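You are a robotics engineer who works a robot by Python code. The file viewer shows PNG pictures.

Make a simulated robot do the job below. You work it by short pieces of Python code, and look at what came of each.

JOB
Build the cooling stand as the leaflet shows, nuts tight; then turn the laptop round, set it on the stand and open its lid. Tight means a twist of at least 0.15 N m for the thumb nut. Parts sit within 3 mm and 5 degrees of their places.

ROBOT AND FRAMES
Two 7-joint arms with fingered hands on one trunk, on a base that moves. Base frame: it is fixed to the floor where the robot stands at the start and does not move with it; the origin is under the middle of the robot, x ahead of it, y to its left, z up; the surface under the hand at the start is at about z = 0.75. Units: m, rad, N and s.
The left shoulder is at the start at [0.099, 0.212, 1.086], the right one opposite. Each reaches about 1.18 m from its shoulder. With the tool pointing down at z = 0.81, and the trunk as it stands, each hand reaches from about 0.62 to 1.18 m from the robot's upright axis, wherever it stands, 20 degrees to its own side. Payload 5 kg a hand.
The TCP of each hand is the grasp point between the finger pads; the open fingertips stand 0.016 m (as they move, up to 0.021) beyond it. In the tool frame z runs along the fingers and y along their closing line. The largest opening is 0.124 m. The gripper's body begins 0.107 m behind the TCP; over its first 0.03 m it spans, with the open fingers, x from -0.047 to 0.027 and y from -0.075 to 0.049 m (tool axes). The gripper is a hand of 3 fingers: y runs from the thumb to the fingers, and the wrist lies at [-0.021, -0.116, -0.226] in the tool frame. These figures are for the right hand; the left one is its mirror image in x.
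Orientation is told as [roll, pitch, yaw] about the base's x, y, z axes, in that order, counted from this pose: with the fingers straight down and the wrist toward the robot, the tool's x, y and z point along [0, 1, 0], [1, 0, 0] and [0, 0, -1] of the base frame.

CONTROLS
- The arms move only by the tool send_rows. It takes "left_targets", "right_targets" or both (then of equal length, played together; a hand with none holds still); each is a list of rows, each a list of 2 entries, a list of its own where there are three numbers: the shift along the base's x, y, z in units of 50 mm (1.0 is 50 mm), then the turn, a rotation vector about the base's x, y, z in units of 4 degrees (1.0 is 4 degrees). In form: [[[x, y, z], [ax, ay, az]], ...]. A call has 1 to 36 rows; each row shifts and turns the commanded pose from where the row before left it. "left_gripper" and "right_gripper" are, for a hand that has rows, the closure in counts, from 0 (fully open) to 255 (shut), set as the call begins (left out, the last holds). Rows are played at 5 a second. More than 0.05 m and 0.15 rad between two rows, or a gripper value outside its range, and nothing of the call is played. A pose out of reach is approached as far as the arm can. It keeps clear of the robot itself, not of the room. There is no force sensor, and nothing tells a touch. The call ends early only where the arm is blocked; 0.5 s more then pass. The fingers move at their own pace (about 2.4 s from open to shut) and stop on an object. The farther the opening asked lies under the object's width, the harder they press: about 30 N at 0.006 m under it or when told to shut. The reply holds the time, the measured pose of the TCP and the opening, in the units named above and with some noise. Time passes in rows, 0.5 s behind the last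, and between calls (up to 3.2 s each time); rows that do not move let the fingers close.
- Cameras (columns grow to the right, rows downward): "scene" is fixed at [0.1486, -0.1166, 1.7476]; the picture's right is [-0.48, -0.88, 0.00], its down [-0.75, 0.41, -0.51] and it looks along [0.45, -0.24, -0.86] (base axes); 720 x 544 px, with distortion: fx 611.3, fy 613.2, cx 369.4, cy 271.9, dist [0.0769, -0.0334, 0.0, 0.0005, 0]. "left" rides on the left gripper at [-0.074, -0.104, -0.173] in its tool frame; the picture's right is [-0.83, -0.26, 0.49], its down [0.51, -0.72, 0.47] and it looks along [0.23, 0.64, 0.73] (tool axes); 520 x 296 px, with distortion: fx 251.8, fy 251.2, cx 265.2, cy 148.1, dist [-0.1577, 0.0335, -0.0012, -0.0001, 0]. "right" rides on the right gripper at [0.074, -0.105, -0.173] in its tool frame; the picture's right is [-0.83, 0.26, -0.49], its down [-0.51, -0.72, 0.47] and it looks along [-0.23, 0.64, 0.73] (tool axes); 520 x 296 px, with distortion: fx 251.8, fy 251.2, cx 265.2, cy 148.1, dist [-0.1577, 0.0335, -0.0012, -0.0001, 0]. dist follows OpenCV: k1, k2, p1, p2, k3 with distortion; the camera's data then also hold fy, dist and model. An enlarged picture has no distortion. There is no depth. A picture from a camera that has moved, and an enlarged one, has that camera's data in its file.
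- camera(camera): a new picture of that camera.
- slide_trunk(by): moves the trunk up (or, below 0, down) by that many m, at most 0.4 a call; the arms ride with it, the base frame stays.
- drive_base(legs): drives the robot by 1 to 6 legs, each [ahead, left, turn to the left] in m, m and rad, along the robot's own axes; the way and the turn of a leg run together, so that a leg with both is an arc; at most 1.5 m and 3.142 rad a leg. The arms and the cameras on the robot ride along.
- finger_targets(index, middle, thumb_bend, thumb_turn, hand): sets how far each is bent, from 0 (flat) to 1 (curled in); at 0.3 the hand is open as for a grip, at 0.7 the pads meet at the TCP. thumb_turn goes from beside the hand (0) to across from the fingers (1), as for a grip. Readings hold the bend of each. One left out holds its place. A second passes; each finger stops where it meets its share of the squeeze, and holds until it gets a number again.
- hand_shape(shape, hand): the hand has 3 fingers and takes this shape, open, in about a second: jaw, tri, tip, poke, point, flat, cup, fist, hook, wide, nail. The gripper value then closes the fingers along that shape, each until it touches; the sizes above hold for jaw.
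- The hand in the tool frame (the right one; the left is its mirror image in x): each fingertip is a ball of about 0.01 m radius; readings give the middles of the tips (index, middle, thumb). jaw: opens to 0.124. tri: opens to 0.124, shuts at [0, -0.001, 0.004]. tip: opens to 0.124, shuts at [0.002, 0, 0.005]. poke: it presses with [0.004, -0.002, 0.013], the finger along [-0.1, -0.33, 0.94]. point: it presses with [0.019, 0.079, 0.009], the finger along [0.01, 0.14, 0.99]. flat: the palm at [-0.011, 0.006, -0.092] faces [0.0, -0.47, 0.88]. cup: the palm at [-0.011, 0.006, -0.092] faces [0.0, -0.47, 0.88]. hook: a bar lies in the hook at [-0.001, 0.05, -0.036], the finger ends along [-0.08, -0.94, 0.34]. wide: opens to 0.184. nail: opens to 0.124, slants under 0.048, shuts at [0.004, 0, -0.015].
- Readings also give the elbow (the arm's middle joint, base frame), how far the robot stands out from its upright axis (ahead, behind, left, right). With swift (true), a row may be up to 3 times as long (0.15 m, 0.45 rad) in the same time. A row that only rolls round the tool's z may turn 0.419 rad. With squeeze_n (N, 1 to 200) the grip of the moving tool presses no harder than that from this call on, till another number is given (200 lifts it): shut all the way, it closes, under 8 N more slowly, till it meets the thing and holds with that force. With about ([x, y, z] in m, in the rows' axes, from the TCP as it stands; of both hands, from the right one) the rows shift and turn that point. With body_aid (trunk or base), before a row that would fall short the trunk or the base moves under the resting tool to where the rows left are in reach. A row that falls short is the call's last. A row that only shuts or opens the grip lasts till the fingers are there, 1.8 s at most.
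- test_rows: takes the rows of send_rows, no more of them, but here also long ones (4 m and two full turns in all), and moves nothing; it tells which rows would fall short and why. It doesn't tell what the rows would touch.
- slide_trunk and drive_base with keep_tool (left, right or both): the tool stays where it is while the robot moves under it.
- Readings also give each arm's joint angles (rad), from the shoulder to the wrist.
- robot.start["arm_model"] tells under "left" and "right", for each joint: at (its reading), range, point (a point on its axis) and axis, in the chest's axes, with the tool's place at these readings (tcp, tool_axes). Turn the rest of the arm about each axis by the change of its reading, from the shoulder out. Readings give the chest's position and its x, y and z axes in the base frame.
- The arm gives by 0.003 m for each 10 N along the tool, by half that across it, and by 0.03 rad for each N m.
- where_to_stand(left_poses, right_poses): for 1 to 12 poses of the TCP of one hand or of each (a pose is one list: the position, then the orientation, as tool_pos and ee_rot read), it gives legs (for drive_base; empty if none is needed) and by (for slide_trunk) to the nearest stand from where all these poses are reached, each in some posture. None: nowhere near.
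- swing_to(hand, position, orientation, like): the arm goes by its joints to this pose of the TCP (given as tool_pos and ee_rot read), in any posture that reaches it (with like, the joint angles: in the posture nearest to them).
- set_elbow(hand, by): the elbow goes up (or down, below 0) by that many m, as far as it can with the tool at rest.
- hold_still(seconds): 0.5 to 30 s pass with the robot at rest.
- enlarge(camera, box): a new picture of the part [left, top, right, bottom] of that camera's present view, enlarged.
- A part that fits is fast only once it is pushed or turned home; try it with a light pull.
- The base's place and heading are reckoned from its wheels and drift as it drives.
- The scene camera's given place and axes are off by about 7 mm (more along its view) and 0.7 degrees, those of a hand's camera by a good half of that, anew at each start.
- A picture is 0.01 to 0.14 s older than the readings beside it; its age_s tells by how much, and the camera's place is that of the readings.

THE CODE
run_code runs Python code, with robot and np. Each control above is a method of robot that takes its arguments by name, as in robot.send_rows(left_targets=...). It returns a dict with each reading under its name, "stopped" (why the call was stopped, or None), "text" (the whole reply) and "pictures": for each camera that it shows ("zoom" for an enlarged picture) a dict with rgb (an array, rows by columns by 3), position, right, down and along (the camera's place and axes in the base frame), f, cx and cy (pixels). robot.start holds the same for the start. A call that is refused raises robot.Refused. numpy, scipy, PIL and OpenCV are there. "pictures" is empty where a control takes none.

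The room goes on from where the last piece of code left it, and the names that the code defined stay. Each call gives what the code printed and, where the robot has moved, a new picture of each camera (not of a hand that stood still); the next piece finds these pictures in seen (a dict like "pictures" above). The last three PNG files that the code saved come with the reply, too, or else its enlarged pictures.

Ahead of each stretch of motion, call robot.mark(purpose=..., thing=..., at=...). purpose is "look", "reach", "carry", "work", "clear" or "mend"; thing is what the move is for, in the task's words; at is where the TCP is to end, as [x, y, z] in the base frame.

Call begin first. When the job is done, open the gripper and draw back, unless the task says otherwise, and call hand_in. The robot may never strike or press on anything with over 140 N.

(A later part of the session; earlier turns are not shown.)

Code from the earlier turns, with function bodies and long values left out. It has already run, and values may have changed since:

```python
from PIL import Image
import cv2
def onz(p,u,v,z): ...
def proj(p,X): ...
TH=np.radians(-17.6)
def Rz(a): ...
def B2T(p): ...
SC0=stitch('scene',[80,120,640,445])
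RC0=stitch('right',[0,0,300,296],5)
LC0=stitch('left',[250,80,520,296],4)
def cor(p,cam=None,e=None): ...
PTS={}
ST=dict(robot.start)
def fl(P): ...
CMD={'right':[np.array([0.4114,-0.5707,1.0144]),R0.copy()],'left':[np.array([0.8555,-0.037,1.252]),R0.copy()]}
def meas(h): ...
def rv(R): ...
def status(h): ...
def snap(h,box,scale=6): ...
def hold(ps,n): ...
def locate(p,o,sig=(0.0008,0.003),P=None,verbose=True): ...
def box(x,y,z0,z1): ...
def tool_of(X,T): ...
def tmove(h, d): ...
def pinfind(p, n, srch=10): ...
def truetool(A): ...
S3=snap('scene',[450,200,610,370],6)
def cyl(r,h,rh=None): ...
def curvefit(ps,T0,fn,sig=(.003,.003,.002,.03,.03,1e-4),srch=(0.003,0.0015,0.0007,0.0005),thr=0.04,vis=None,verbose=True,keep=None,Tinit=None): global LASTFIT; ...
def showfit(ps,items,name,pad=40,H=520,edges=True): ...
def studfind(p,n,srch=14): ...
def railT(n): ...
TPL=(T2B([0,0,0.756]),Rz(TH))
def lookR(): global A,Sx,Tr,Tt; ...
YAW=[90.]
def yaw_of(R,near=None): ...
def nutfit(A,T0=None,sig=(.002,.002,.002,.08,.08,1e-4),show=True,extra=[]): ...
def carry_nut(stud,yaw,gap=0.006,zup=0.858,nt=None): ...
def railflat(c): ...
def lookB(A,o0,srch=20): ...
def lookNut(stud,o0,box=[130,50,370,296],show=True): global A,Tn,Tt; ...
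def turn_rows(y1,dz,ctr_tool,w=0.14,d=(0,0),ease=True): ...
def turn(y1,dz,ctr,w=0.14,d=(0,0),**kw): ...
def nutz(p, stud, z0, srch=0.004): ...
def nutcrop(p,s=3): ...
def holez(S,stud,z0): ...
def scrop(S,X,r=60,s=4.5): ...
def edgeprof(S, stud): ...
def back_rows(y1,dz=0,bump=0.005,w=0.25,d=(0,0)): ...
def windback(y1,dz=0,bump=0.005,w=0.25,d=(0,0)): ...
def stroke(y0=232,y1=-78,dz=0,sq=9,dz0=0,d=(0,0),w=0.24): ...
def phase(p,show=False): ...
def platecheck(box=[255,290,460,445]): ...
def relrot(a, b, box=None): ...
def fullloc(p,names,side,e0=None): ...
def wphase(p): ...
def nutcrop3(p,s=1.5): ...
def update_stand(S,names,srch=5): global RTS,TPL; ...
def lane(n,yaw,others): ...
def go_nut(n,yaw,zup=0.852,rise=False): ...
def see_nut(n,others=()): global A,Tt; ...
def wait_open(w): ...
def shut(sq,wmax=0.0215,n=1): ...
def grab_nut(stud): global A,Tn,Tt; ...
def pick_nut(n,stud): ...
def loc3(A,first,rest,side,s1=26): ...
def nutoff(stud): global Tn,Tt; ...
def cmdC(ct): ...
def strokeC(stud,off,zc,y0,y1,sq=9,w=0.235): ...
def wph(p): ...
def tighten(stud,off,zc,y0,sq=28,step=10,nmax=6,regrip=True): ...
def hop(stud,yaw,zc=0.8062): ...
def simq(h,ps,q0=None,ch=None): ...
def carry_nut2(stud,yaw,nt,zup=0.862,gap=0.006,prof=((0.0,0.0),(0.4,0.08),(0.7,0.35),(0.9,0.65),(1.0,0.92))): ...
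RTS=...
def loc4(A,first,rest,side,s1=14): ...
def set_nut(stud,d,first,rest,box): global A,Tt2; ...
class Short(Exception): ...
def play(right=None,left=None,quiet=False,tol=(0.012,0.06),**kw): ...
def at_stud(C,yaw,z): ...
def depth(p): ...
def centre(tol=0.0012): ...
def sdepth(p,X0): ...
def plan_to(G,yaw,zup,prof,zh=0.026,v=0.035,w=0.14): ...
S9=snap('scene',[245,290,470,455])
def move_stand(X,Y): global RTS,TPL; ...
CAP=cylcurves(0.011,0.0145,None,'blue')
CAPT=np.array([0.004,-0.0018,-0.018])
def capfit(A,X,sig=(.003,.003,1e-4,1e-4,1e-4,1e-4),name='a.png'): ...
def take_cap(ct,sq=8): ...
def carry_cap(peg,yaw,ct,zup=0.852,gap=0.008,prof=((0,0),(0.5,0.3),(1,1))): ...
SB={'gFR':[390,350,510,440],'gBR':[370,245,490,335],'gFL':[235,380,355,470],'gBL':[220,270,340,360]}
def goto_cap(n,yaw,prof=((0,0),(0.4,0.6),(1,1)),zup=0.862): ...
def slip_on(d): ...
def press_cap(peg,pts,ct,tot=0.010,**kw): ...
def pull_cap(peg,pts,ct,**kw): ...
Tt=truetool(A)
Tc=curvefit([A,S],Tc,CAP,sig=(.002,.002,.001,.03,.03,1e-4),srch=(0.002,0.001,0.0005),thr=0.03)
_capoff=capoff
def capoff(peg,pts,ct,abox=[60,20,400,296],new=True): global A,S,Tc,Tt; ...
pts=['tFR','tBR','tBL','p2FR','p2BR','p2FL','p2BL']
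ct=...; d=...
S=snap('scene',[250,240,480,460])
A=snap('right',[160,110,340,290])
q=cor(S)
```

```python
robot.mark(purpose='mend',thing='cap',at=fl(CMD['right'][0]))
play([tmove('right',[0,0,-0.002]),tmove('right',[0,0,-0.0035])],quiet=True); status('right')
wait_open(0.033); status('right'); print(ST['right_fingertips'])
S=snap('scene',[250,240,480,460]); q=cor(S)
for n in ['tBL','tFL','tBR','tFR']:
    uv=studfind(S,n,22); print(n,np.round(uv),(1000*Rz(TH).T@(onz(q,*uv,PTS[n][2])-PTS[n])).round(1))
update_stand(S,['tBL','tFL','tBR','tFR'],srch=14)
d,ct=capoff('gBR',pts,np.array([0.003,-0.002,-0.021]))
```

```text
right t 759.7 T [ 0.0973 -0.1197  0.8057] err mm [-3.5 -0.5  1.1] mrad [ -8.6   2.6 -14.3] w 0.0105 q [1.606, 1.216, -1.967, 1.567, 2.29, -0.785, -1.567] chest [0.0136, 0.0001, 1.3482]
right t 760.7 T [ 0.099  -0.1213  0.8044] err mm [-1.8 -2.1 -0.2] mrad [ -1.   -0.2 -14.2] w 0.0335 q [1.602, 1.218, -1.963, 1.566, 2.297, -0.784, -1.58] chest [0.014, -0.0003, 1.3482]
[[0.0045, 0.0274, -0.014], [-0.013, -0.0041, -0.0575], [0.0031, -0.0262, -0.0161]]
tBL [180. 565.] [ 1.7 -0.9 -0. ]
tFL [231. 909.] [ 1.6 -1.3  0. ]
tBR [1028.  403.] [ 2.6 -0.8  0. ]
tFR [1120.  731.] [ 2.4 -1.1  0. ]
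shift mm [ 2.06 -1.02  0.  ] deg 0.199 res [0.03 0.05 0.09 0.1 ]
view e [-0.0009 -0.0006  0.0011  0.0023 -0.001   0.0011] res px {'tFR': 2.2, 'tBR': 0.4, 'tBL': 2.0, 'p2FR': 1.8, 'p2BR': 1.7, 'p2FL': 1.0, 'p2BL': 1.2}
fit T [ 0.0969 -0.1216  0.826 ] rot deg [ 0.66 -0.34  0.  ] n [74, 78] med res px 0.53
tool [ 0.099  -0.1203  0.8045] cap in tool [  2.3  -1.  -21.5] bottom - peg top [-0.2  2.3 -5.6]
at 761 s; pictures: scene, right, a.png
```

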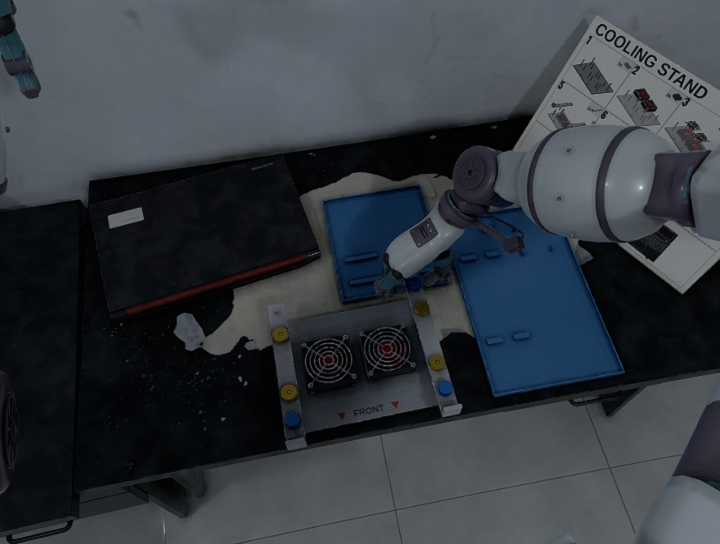

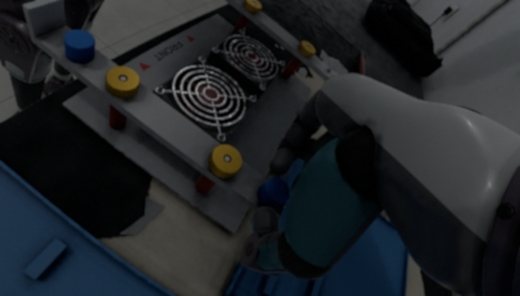

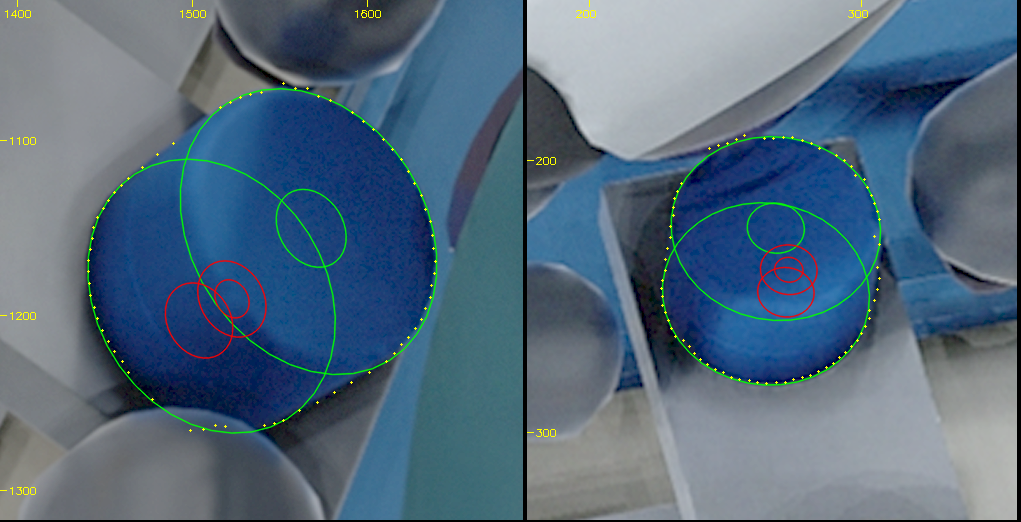

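```python
S=snap('scene',[250,240,480,460])
for s in 'LR':
    T=curvefit([S],RTS[s],railflat,sig=(.002,.002,1e-5,1e-5,1e-5,.02),thr=0.02,srch=(0.003,0.002,0.001,0.0005))
    print(s,'in plate',(1000*tool_of(T[0],TPL)).round(2),np.degrees(rv(TPL[1].T@T[1])).round(2))
    for k,x in (('B',0.095),('F',-0.095)):
        X=T[0]+T[1]@[x,0,0.0065]; print('g'+k+s,(1000*Rz(TH).T@(X-PTS['g'+k+s])).round(2))
    if s=='R': TR=T; showfit([S],[(T,box((-0.134,0.112),(-0.014,0.014),-0.008,0),(255,255,0))],'b.png',pad=30,H=1000,edges=False)
for g in ['gFL','gFR','gBR']:
    T1=curvefit([S],(PTS[g]+[0,0,0.0082],Rz(TH)),CAP,sig=(.003,.003,1e-4,1e-4,1e-4,1e-4),srch=(0.003,0.002,0.001,0.0005),thr=0.03); print(g,'in plate',(1000*tool_of(T1[0],TPL)).round(1),'in rail R',(1000*tool_of(T1[0],TR)).round(1))
Image.fromarray(np.clip(S['rgb'][150:1100,850:1300].astype(float)*1.7,0,255).astype(np.uint8)).save('a.png')
```

```text
fit T [-0.0031  0.1158  0.8106] rot deg [-0.  -0.   1.4] n [121] med res px 0.72
L in plate [  0.3  120.32  54.61] [-0.   -0.    0.37]
gBL [0.1  0.22 0.  ]
gFL [ 0.11 -0.16  0.  ]
fit T [ 0.002  -0.1236  0.8106] rot deg [-0.   -0.    1.07] n [72] med res px 0.56
R in plate [   1.11 -119.12   54.62] [-0.   -0.    0.04]
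gBR [-0.21  1.94  0.  ]
gFR [-0.18  0.06  0.  ]
fit T [-0.0981  0.1139  0.8253] rot deg [-0. -0. -0.] n [79] med res px 0.49
gFL in plate [-94.7 120.1  69.3] in rail R [-95.7 239.3  14.7]
fit T [-0.0928 -0.1273  0.8253] rot deg [ 0. -0. -0.] n [85] med res px 0.45
gFR in plate [ -93.7 -121.1   69.3] in rail R [-94.9  -1.9  14.7]
fit T [ 0.0975 -0.1216  0.8253] rot deg [-0. -0. -0.] n [80] med res px 0.48
gBR in plate [  96.6 -118.9   69.3] in rail R [95.5  0.2 14.7]
at 761 s; pictures: b.png, a.png
```

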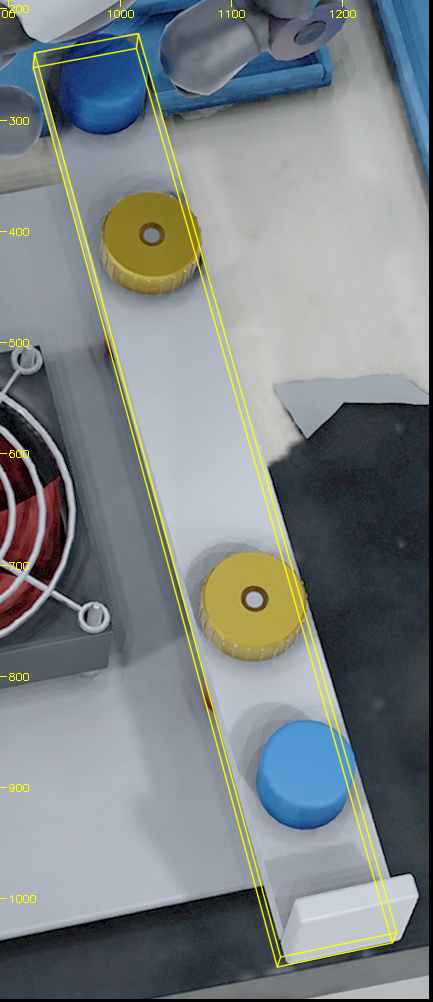

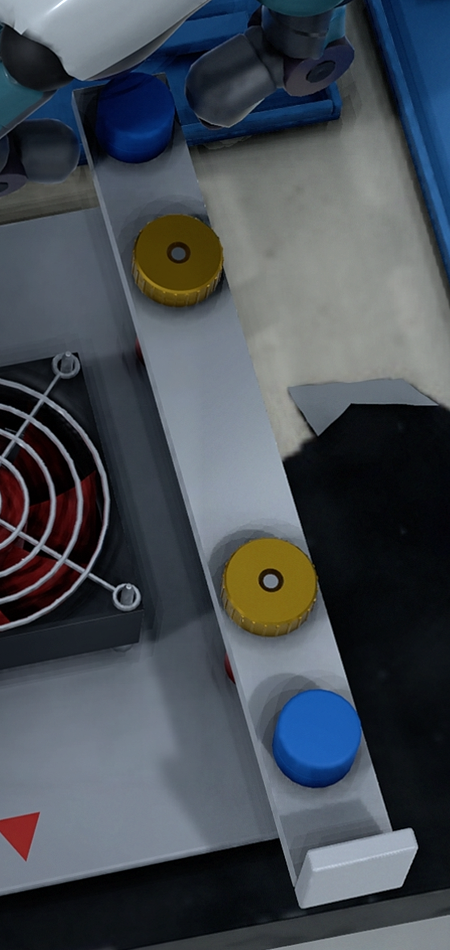

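```python
a_,b_=[curvefit([S],(PTS[g]+[0,0,0.0082],Rz(TH)),CAP,sig=(.003,.003,1e-4,1e-4,1e-4,1e-4),srch=(0.003,0.002,0.001,0.0005),thr=0.03,verbose=False)[0] for g in ('gFR','gBR')]
PTS['gFR']=np.r_[a_[:2],0.8171]; PTS['gBR']=np.r_[b_[:2],0.8171]; RTS['R']=(np.r_[(a_+b_)[:2]/2,0.8106],Rz(np.arctan2(*(b_-a_)[[1,0]])))
print('R in plate',(1000*tool_of(RTS['R'][0],TPL)).round(2),np.degrees(rv(TPL[1].T@RTS['R'][1])).round(2))
goto_cap('c1',115,prof=((0,0),(0.55,0.7),(1,1)))
A=snap('right',[200,150,310,250]); Tc,ct,n=capfit(A,PTS['c1'])
S=snap('scene',[250,240,480,460]); Image.fromarray(np.clip(S['rgb'].astype(float)*1.5,0,255).astype(np.uint8)).save('b.png')
T1=curvefit([S],(PTS['gBR']+[0,0,0.008],Rz(TH)),CAP,sig=(1e-4,1e-4,.003,1e-4,1e-4,1e-4),srch=(0.002,0.001,0.0005),thr=0.03)
```

```text
R in plate [   1.42 -120.01   54.6 ] [0.   0.   0.67]
10 every row is in reach
ri max q6 -0.81 max step 0.18
[(np.float64(0.101), np.float64(-0.119), np.float64(0.82)), (np.float64(0.122), np.float64(-0.148), np.float64(0.854)), (np.float64(0.163), np.float64(-0.202), np.float64(0.853)), (np.float64(0.201), np.float64(-0.253), np.float64(0.828)), (np.float64(0.229), np.float64(-0.29), np.float64(0.793))]
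right t 763.7 T [ 0.2287 -0.2927  0.779 ] err mm [-1.9 -0.9  0.4] mrad [  0.   0. -18.] w 0.0325 q [1.457, 0.942, -1.857, 0.66, 2.508, -1.393, -2.243] chest [0.0142, 0.0006, 1.3469]
fit T [ 0.2264 -0.2965  0.7686] rot deg [0. 0. 0.] n [50] med res px 0.24
cap in tool [ 3.7 -1.9  9.7] axis in tool deg [-0.1  0.2]
fit T [ 0.0974 -0.1217  0.8254] rot deg [-0. -0.  0.] n [71] med res px 0.46
at 764 s; pictures: scene, right, a.png, b.png
```

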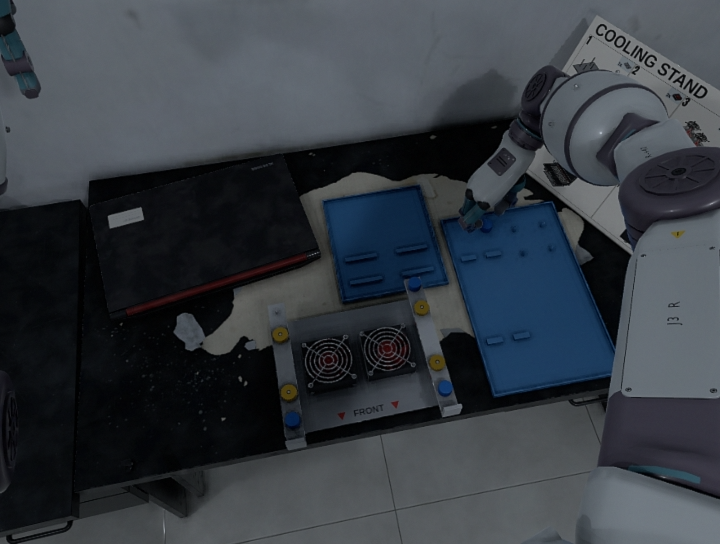

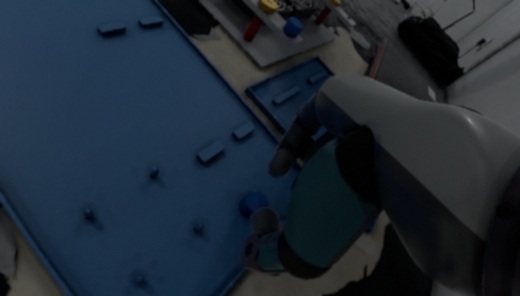

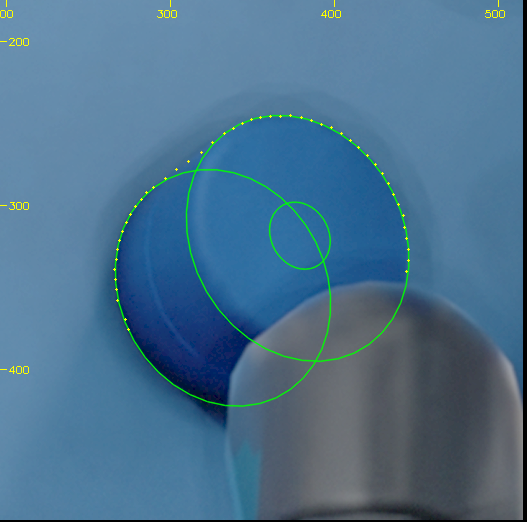

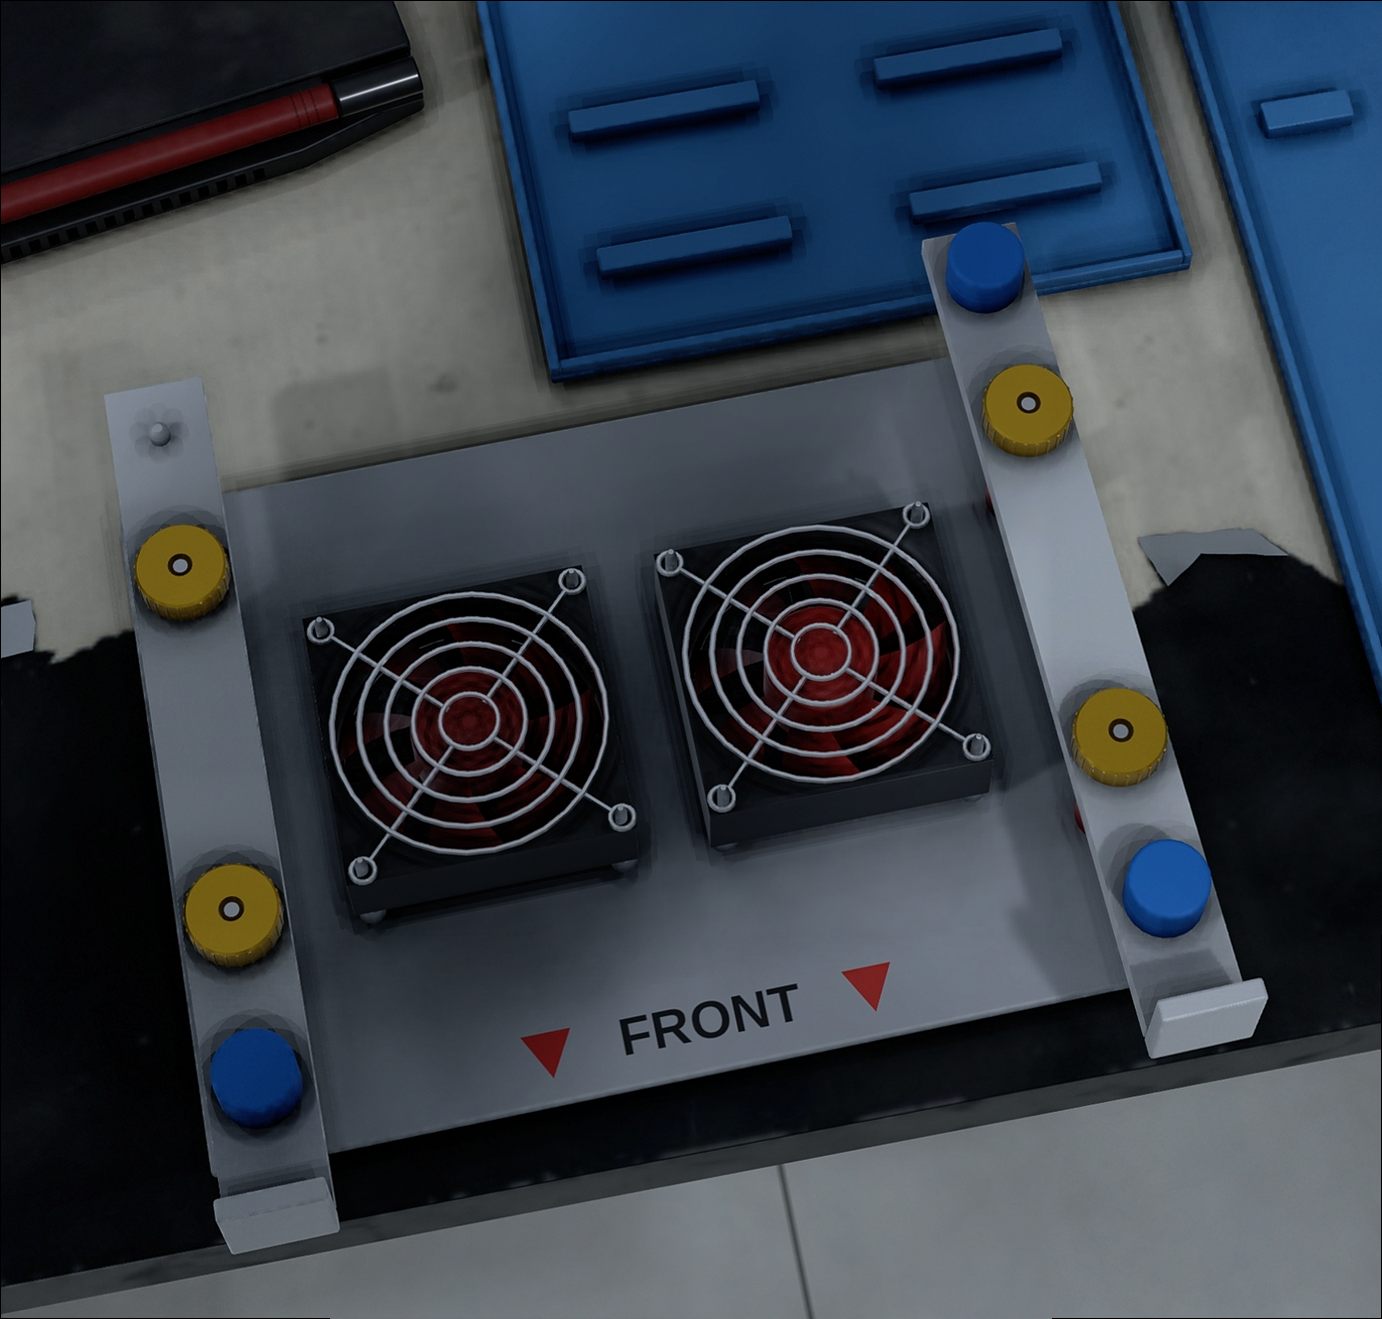

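```python
RTS['L']=curvefit([S],RTS['L'],railflat,sig=(.001,.001,1e-5,1e-5,1e-5,.01),thr=0.02,srch=(0.0015,0.001,0.0005)); X=RTS['L'][0]+RTS['L'][1]@[0.095,0,0.0065]; print((1000*(X-PTS['gBL'])).round(2)); PTS['gBL']=X
take_cap(ct)
A=snap('right',[205,140,310,235]); Tt=truetool(A); Tc,ct,n=capfit(A,Tt[0]+Tt[1]@CAPT,sig=(.002,.002,.0005,.03,.03,1e-4),name='b.png')
assert ST['right_grip_width']>0.011 and np.linalg.norm(ct-CAPT)<0.003
ps=carry_cap('gBL',100,ct,zup=0.858); print([tuple(B2T(p).round(3).tolist()) for p,R in ps][::2])
play(hold(ps,1)); YAW[0]=100
A=snap('right',[60,20,400,296]); S=snap('scene',SB['gBL']); Image.fromarray(np.clip(A['rgb'].astype(float)*1.6,0,255).astype(np.uint8)[::2,::2]).save('c.png')
for k in PTS:
    uv=proj(A,PTS[k])
    if 0<uv[0]<A['rgb'].shape[1] and 0<uv[1]<A['rgb'].shape[0] and k[0] in 'pt': print(k,np.round(uv/2))
```

```text
fit T [-0.0031  0.1158  0.8106] rot deg [-0.   -0.    1.31] n [125] med res px 0.79
[0.11 0.08 0.  ]
right t 764.9 T [ 0.2298 -0.2926  0.7519] err mm [-1.  -0.9  1. ] mrad [  0.   0. -20.] w 0.0325 q [1.375, 0.883, -1.772, 0.541, 2.477, -1.422, -2.283] chest [0.0144, 0.0006, 1.3474]
shut t 766.4 w 0.0164 [[0.0056, 0.0159, -0.0154], [-0.0139, -0.0045, -0.0615], [0.0032, -0.0207, -0.0167]]
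fit T [ 0.2273 -0.2963  0.7697] rot deg [0.22 1.32 0.  ] n [51] med res px 0.68
cap in tool [  5.   -1.8 -18.3] axis in tool deg [-1.2 -0.6]
19 every row is in reach
ri max q6 -0.62 max step 0.14
[(0.231, -0.292, 0.755), (0.231, -0.292, 0.775), (0.225, -0.274, 0.812), (0.209, -0.223, 0.848), (0.188, -0.158, 0.853), (0.167, -0.093, 0.858), (0.145, -0.028, 0.859), (0.124, 0.037, 0.856), (0.103, 0.101, 0.853), (0.097, 0.121, 0.821)]
right t 770.9 T [0.0962 0.1213 0.8224] err mm [-0.7 -0.1  1.1] mrad [ -2.3   1.6 -15.2] w 0.0144 q [1.627, 0.904, -1.923, 1.642, 2.028, -0.621, -1.059] chest [0.0151, 0.0007, 1.347]
p1BL [464. 604.]
p1BR [232. 894.]
p1FL [217. 435.]
tBL [606. 510.]
tFL [281. 273.]
at 771 s; pictures: scene, right, b.png, c.png
```

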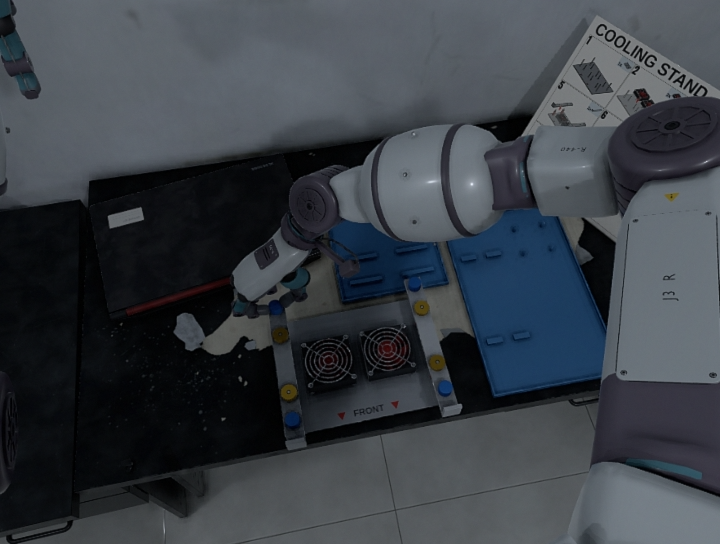

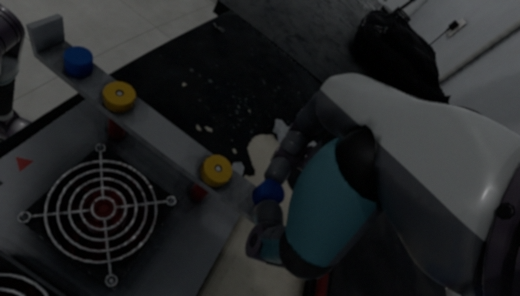

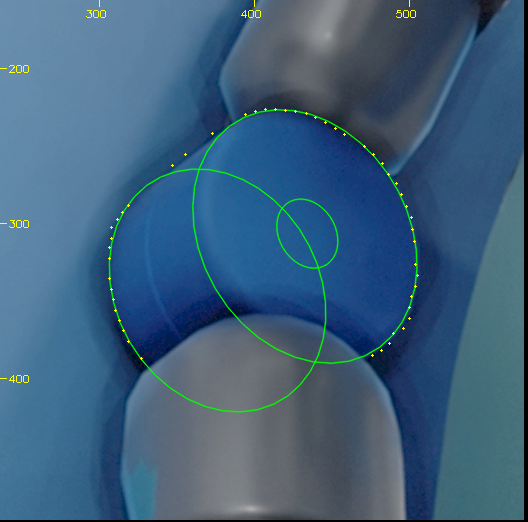

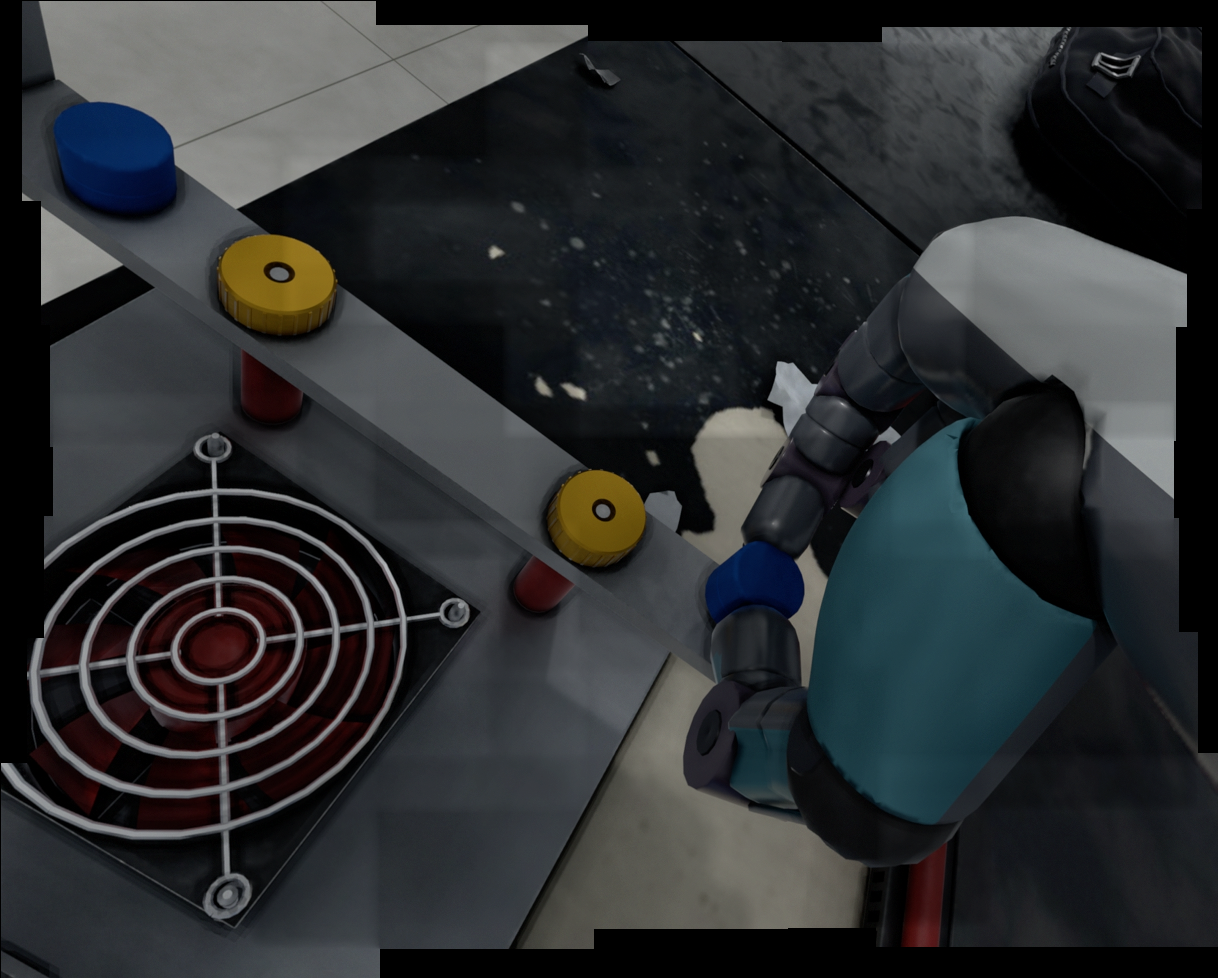

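```python
pts=['tFL','tBL','p1FL','p1BL','p1BR']
d,ct=capoff('gBL',pts,ct,new=False)
```

```text
view e [-0.0001 -0.0012  0.0009 -0.0035 -0.001  -0.0007] res px {'tFL': 1.3, 'tBL': 1.2, 'p1FL': 1.4, 'p1BL': 1.3, 'p1BR': 0.4}
fit T [0.0903 0.1179 0.8394] rot deg [-0.95 -3.63 -0.  ] n [51, 56] med res px 0.54
tool [0.0949 0.1211 0.8212] cap in tool [  5.2  -2.5 -18.2] bottom - peg top [-0.7 -0.4  7.9]
at 771 s; pictures: a.png
```

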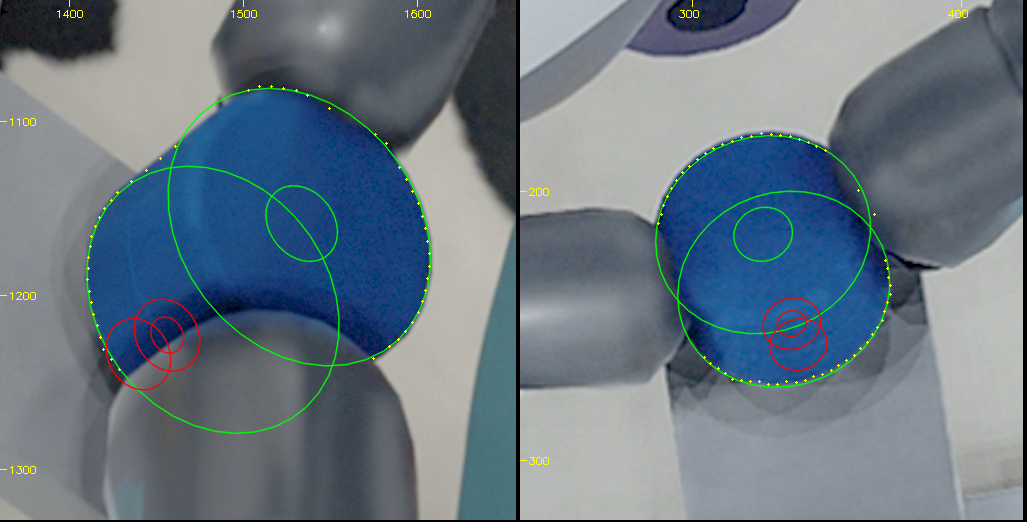

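```python
d[0]-=0.0003
slip_on(d); d,ct=capoff('gBL',pts,ct)
```

```text
right t 772.0 T [0.0968 0.1216 0.8089] err mm [-1.1 -0.1  0.6] mrad [  0.7   2.1 -15.2] w 0.0145 q [1.602, 0.894, -1.915, 1.621, 2.03, -0.616, -1.077] chest [0.0151, 0.0005, 1.347]
[[0.0058, 0.015, -0.0133], [-0.0131, -0.0033, -0.0709], [0.0032, -0.0207, -0.0167]]
view e [ 0.0001 -0.002  -0.0007 -0.0042 -0.0021 -0.0007] res px {'tFL': 1.3, 'tBL': 1.3, 'p1FL': 1.5, 'p1BL': 1.5, 'p1BR': 0.4}
fit T [0.0915 0.1181 0.827 ] rot deg [-1.25 -2.92  0.01] n [53, 57] med res px 0.59
tool [0.096  0.1213 0.8086] cap in tool [  5.1  -2.5 -18.4] bottom - peg top [ 0.3 -0.2 -4.6]
at 772 s; pictures: scene, right, a.png
```

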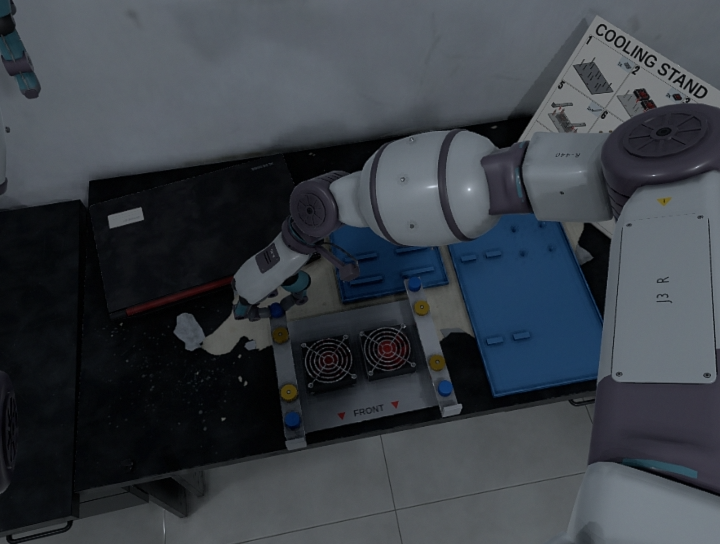

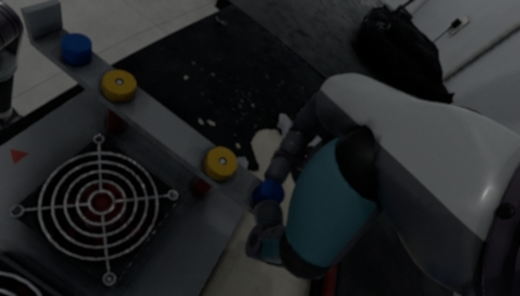

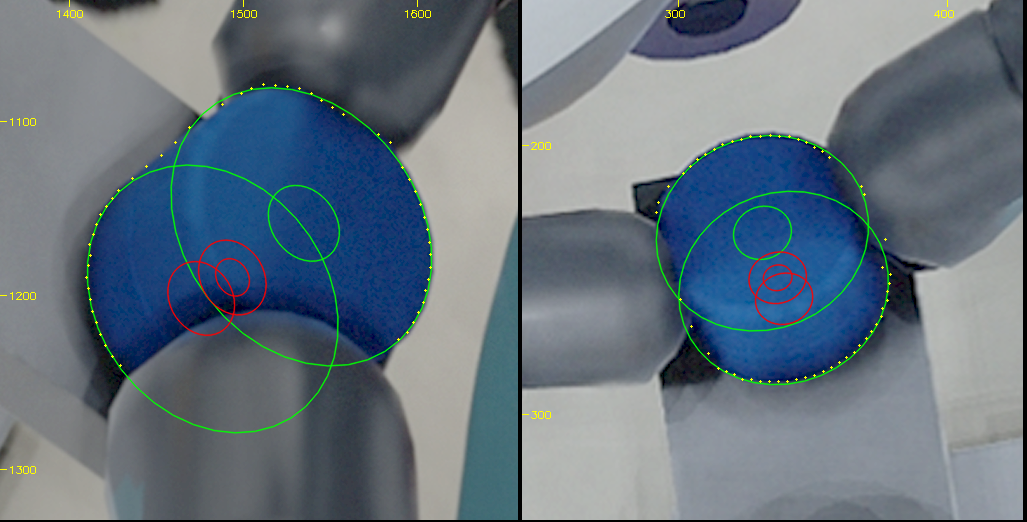

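```python
robot.mark(purpose='work',thing='cap',at=fl(CMD['right'][0]-[0,0,0.002]))
play([tmove('right',[0.0005*f,-0.0005*f,-0.0075*f]) for f in (0,0.1,0.25,0.5,0.75,1,1)],right_gripper=255,squeeze_n=26); print(ST['right_fingertips'])
d,ct=capoff('gBL',pts,ct-[0,0,0.0015])
```

```text
right t 773.7 T [0.0958 0.1213 0.8062] err mm [-2.6  0.1  5.4] mrad [  3.    0.5 -14.2] w 0.0142 q [1.59, 0.894, -1.906, 1.614, 2.033, -0.616, -1.086] chest [0.0127, 0.0008, 1.3483]
[[0.0058, 0.0151, -0.0149], [-0.0131, -0.0033, -0.0709], [0.0015, -0.0198, -0.0172]]
view e [ 0.0008 -0.0021  0.0003 -0.0036 -0.001  -0.0013] res px {'tFL': 1.3, 'tBL': 1.2, 'p1FL': 1.4, 'p1BL': 1.1, 'p1BR': 0.3}
fit T [0.0914 0.1185 0.8256] rot deg [-1.14 -1.92  0.02] n [54, 54] med res px 0.83
tool [0.096  0.1213 0.8067] cap in tool [  5.   -2.1 -18.8] bottom - peg top [ 0.1  0.2 -6. ]
at 774 s; pictures: scene, a.png
```

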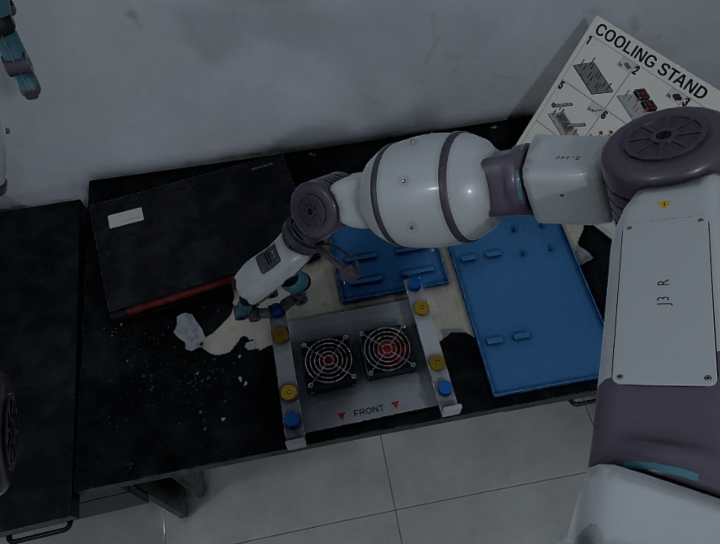

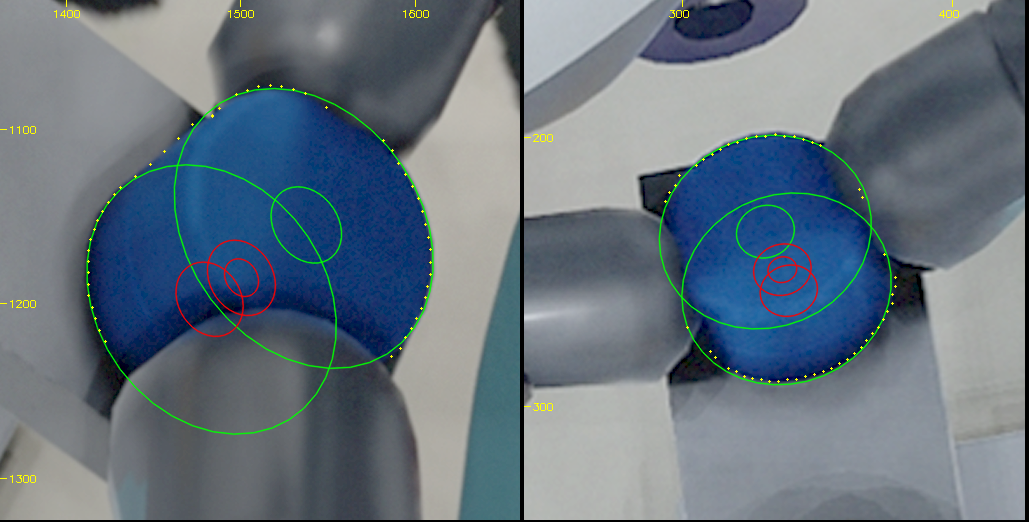

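```python
d,ct=pull_cap('gBL',pts,ct)
S=snap('scene',[70,140,340,330]); Image.fromarray(np.clip(S['rgb'].astype(float)*2.2,0,255).astype(np.uint8)).save('b.png')
```

```text
right t 775.3 T [0.0957 0.1212 0.8095] err mm [-2.7 -0.1 -1.7] mrad [ -4.4   2.3 -13.2] w 0.0136 q [1.599, 0.897, -1.908, 1.625, 2.021, -0.621, -1.072] chest [0.0151, 0.0011, 1.3483]
[[0.0054, 0.0157, -0.0135], [-0.0133, -0.0022, -0.0677], [0.0025, -0.0205, -0.0149]]
view e [-0.001  -0.0023  0.0003 -0.003  -0.003  -0.0009] res px {'tFL': 1.3, 'tBL': 1.4, 'p1FL': 1.5, 'p1BL': 1.5, 'p1BR': 0.5}
fit T [0.0916 0.1182 0.8256] rot deg [-0.62 -1.14  0.01] n [53, 57] med res px 0.81
tool [0.0958 0.1206 0.8097] cap in tool [  4.5  -1.7 -15.9] bottom - peg top [ 0.1  0.1 -6. ]
cap top 0.8256
at 775 s; pictures: scene, a.png, b.png
```

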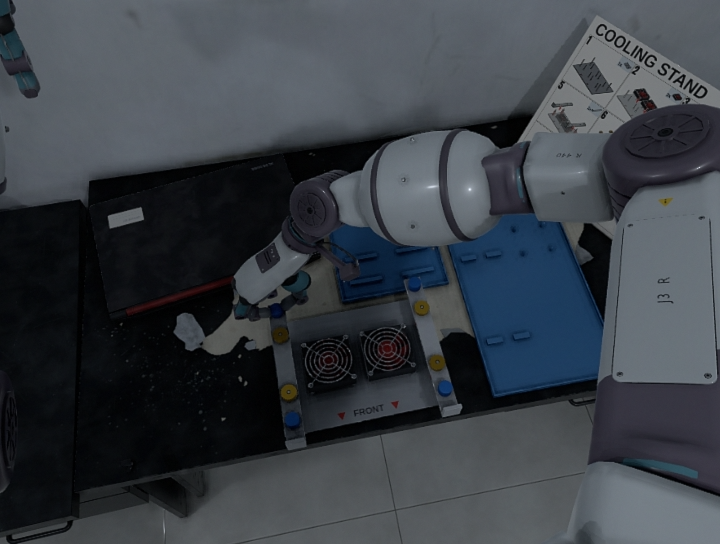

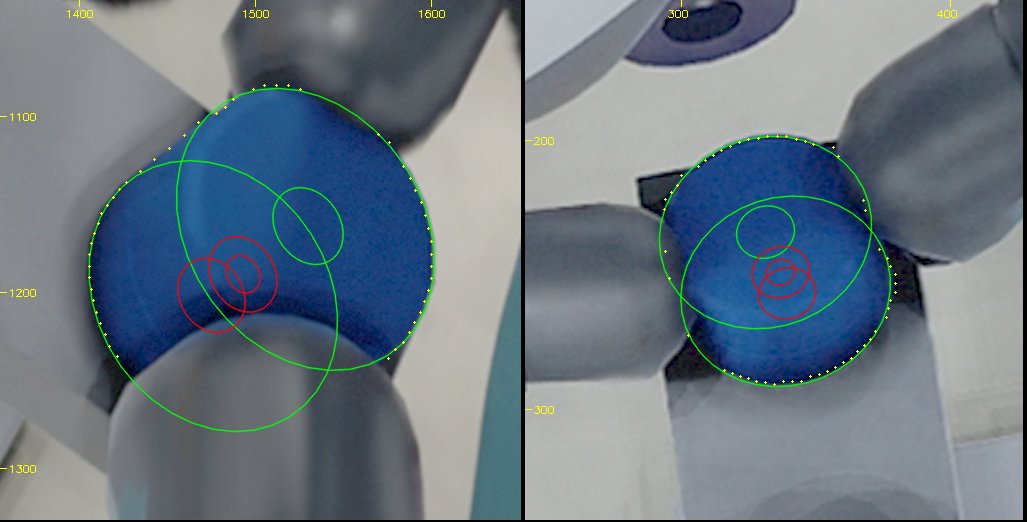

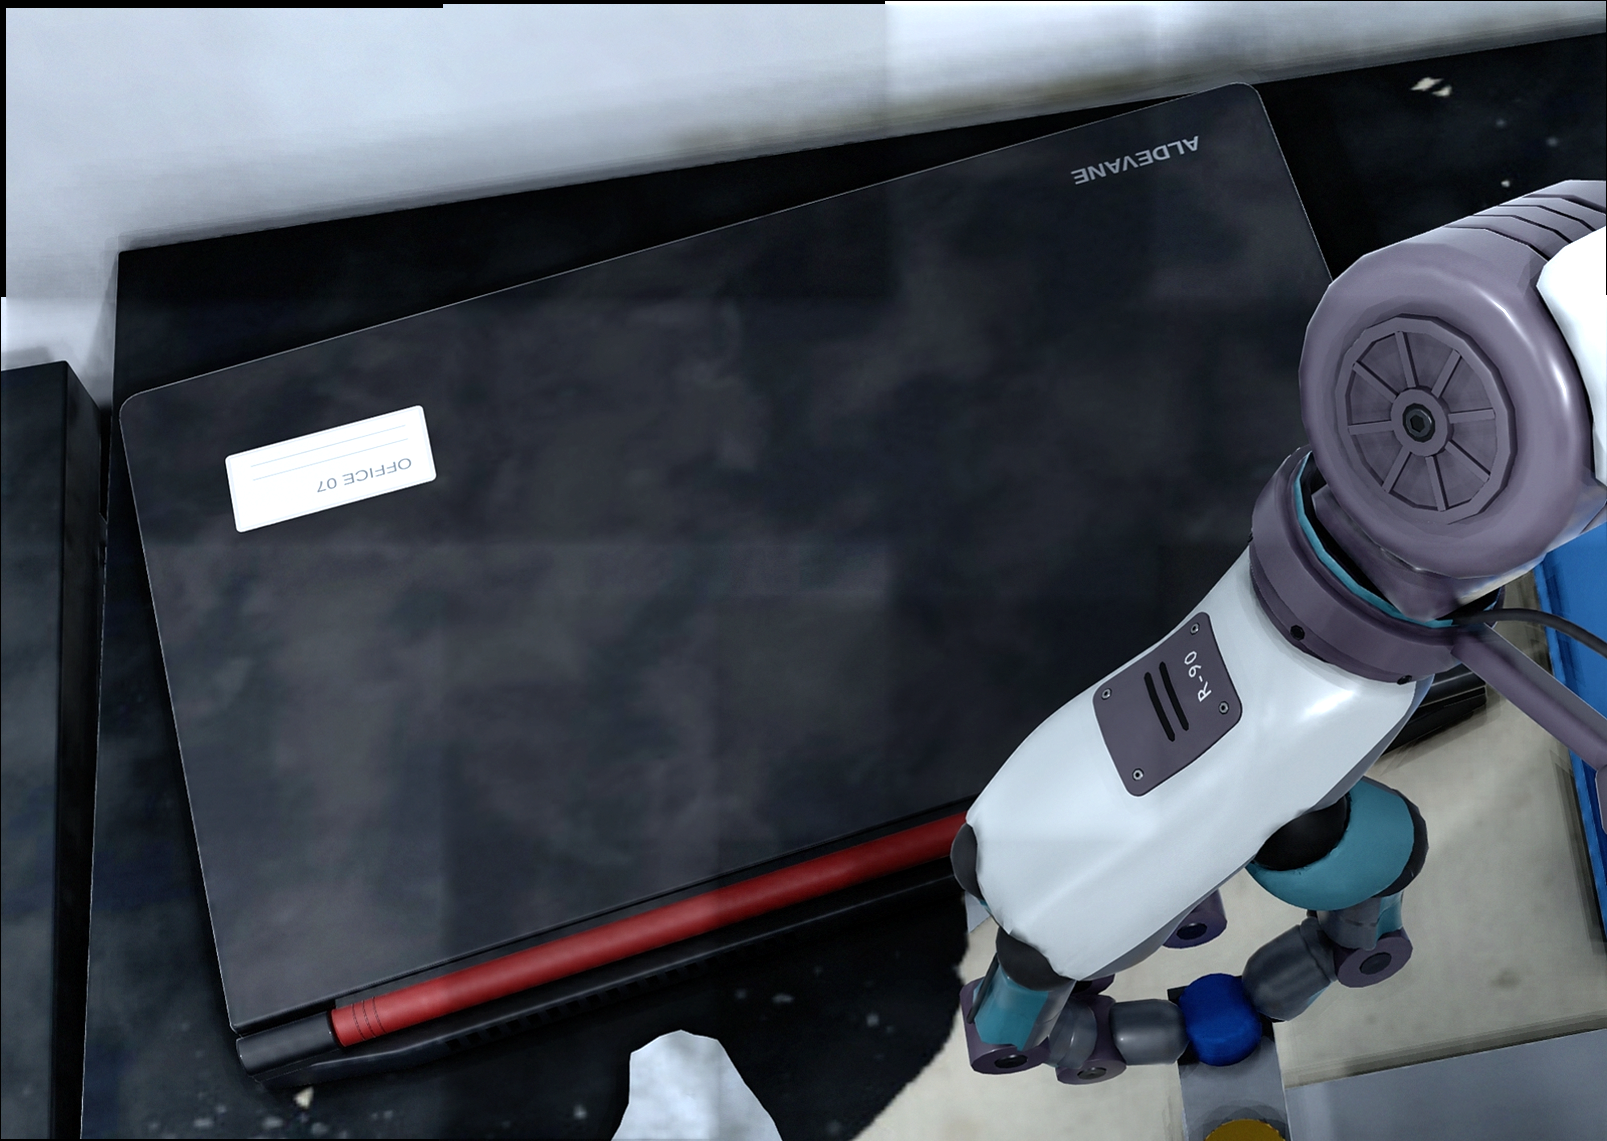

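```python
r=robot.camera(camera='left'); L0=r['pictures']['left']
Image.fromarray(cv2.resize(np.clip(L0['rgb'].astype(float)*2,0,255).astype(np.uint8),None,fx=2,fy=2,interpolation=cv2.INTER_CUBIC)).save('a.png')
print({k:(v['rgb'].shape) for k,v in dict(SC0=SC0,RC0=RC0,LC0=LC0,S3=S3,S9=S9).items()})
print(B2T(meas('left')[0]),ST['left_joint angles'])
print({k:v for k,v in ST.items() if k not in('pictures','text')})
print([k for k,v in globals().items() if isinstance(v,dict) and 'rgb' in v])
```

```text
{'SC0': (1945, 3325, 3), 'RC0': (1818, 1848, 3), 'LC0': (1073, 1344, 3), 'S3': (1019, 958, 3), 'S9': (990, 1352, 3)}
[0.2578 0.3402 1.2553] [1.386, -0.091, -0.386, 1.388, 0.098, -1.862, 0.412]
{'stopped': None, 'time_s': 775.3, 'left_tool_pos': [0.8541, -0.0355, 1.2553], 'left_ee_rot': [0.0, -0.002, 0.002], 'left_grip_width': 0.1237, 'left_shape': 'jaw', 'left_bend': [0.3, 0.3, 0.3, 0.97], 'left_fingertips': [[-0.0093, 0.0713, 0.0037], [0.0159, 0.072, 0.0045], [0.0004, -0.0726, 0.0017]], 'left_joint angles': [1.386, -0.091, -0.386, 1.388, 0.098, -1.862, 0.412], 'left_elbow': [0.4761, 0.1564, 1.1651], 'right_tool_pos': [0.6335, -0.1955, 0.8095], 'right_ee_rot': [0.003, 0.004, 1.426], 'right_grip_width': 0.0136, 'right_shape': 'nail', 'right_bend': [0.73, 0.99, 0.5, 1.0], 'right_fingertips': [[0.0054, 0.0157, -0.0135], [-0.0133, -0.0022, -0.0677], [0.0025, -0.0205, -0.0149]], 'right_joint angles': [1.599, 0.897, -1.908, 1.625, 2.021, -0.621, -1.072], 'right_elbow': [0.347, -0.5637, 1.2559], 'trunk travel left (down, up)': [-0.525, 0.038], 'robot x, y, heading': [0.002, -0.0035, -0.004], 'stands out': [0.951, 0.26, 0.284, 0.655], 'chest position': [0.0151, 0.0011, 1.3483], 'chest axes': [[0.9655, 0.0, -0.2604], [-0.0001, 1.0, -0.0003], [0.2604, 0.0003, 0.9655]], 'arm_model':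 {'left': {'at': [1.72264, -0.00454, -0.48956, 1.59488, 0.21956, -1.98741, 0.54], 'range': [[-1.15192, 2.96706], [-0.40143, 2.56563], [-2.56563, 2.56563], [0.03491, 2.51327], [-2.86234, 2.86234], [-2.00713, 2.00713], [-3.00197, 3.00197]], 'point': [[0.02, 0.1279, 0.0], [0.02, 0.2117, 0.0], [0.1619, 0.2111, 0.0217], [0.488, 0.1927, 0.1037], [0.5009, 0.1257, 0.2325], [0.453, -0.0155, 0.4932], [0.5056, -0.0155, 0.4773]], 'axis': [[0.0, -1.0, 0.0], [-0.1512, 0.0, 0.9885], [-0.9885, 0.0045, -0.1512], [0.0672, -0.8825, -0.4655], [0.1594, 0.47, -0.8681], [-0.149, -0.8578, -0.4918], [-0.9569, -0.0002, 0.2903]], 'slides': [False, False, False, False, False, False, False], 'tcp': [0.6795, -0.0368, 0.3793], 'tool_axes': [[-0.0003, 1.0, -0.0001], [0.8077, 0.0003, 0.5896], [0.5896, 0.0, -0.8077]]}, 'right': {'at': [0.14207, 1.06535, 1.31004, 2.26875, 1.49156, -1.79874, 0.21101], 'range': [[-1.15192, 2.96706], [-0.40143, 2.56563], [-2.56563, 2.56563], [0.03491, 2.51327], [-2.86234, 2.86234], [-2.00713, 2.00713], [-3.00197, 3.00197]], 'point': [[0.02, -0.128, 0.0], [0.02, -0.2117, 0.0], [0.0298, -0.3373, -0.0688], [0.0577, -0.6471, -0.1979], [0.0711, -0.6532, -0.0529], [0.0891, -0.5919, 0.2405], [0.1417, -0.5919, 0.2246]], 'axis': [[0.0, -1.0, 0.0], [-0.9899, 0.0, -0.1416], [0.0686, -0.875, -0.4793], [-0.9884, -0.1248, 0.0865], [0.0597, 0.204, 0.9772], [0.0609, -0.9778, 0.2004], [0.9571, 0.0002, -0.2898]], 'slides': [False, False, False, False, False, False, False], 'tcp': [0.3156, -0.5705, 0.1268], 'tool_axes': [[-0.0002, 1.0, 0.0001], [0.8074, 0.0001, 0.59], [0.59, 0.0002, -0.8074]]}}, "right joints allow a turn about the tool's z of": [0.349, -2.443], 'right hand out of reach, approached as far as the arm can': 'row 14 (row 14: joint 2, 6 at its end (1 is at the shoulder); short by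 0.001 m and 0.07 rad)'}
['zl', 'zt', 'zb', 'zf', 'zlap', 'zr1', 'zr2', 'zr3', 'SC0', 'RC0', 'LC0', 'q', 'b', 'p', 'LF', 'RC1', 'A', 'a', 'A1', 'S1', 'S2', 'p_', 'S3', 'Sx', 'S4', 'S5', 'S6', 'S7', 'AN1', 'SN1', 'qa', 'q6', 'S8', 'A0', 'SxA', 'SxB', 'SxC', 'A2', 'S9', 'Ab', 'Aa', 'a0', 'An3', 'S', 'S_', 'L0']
at 775 s; pictures: a.png
```

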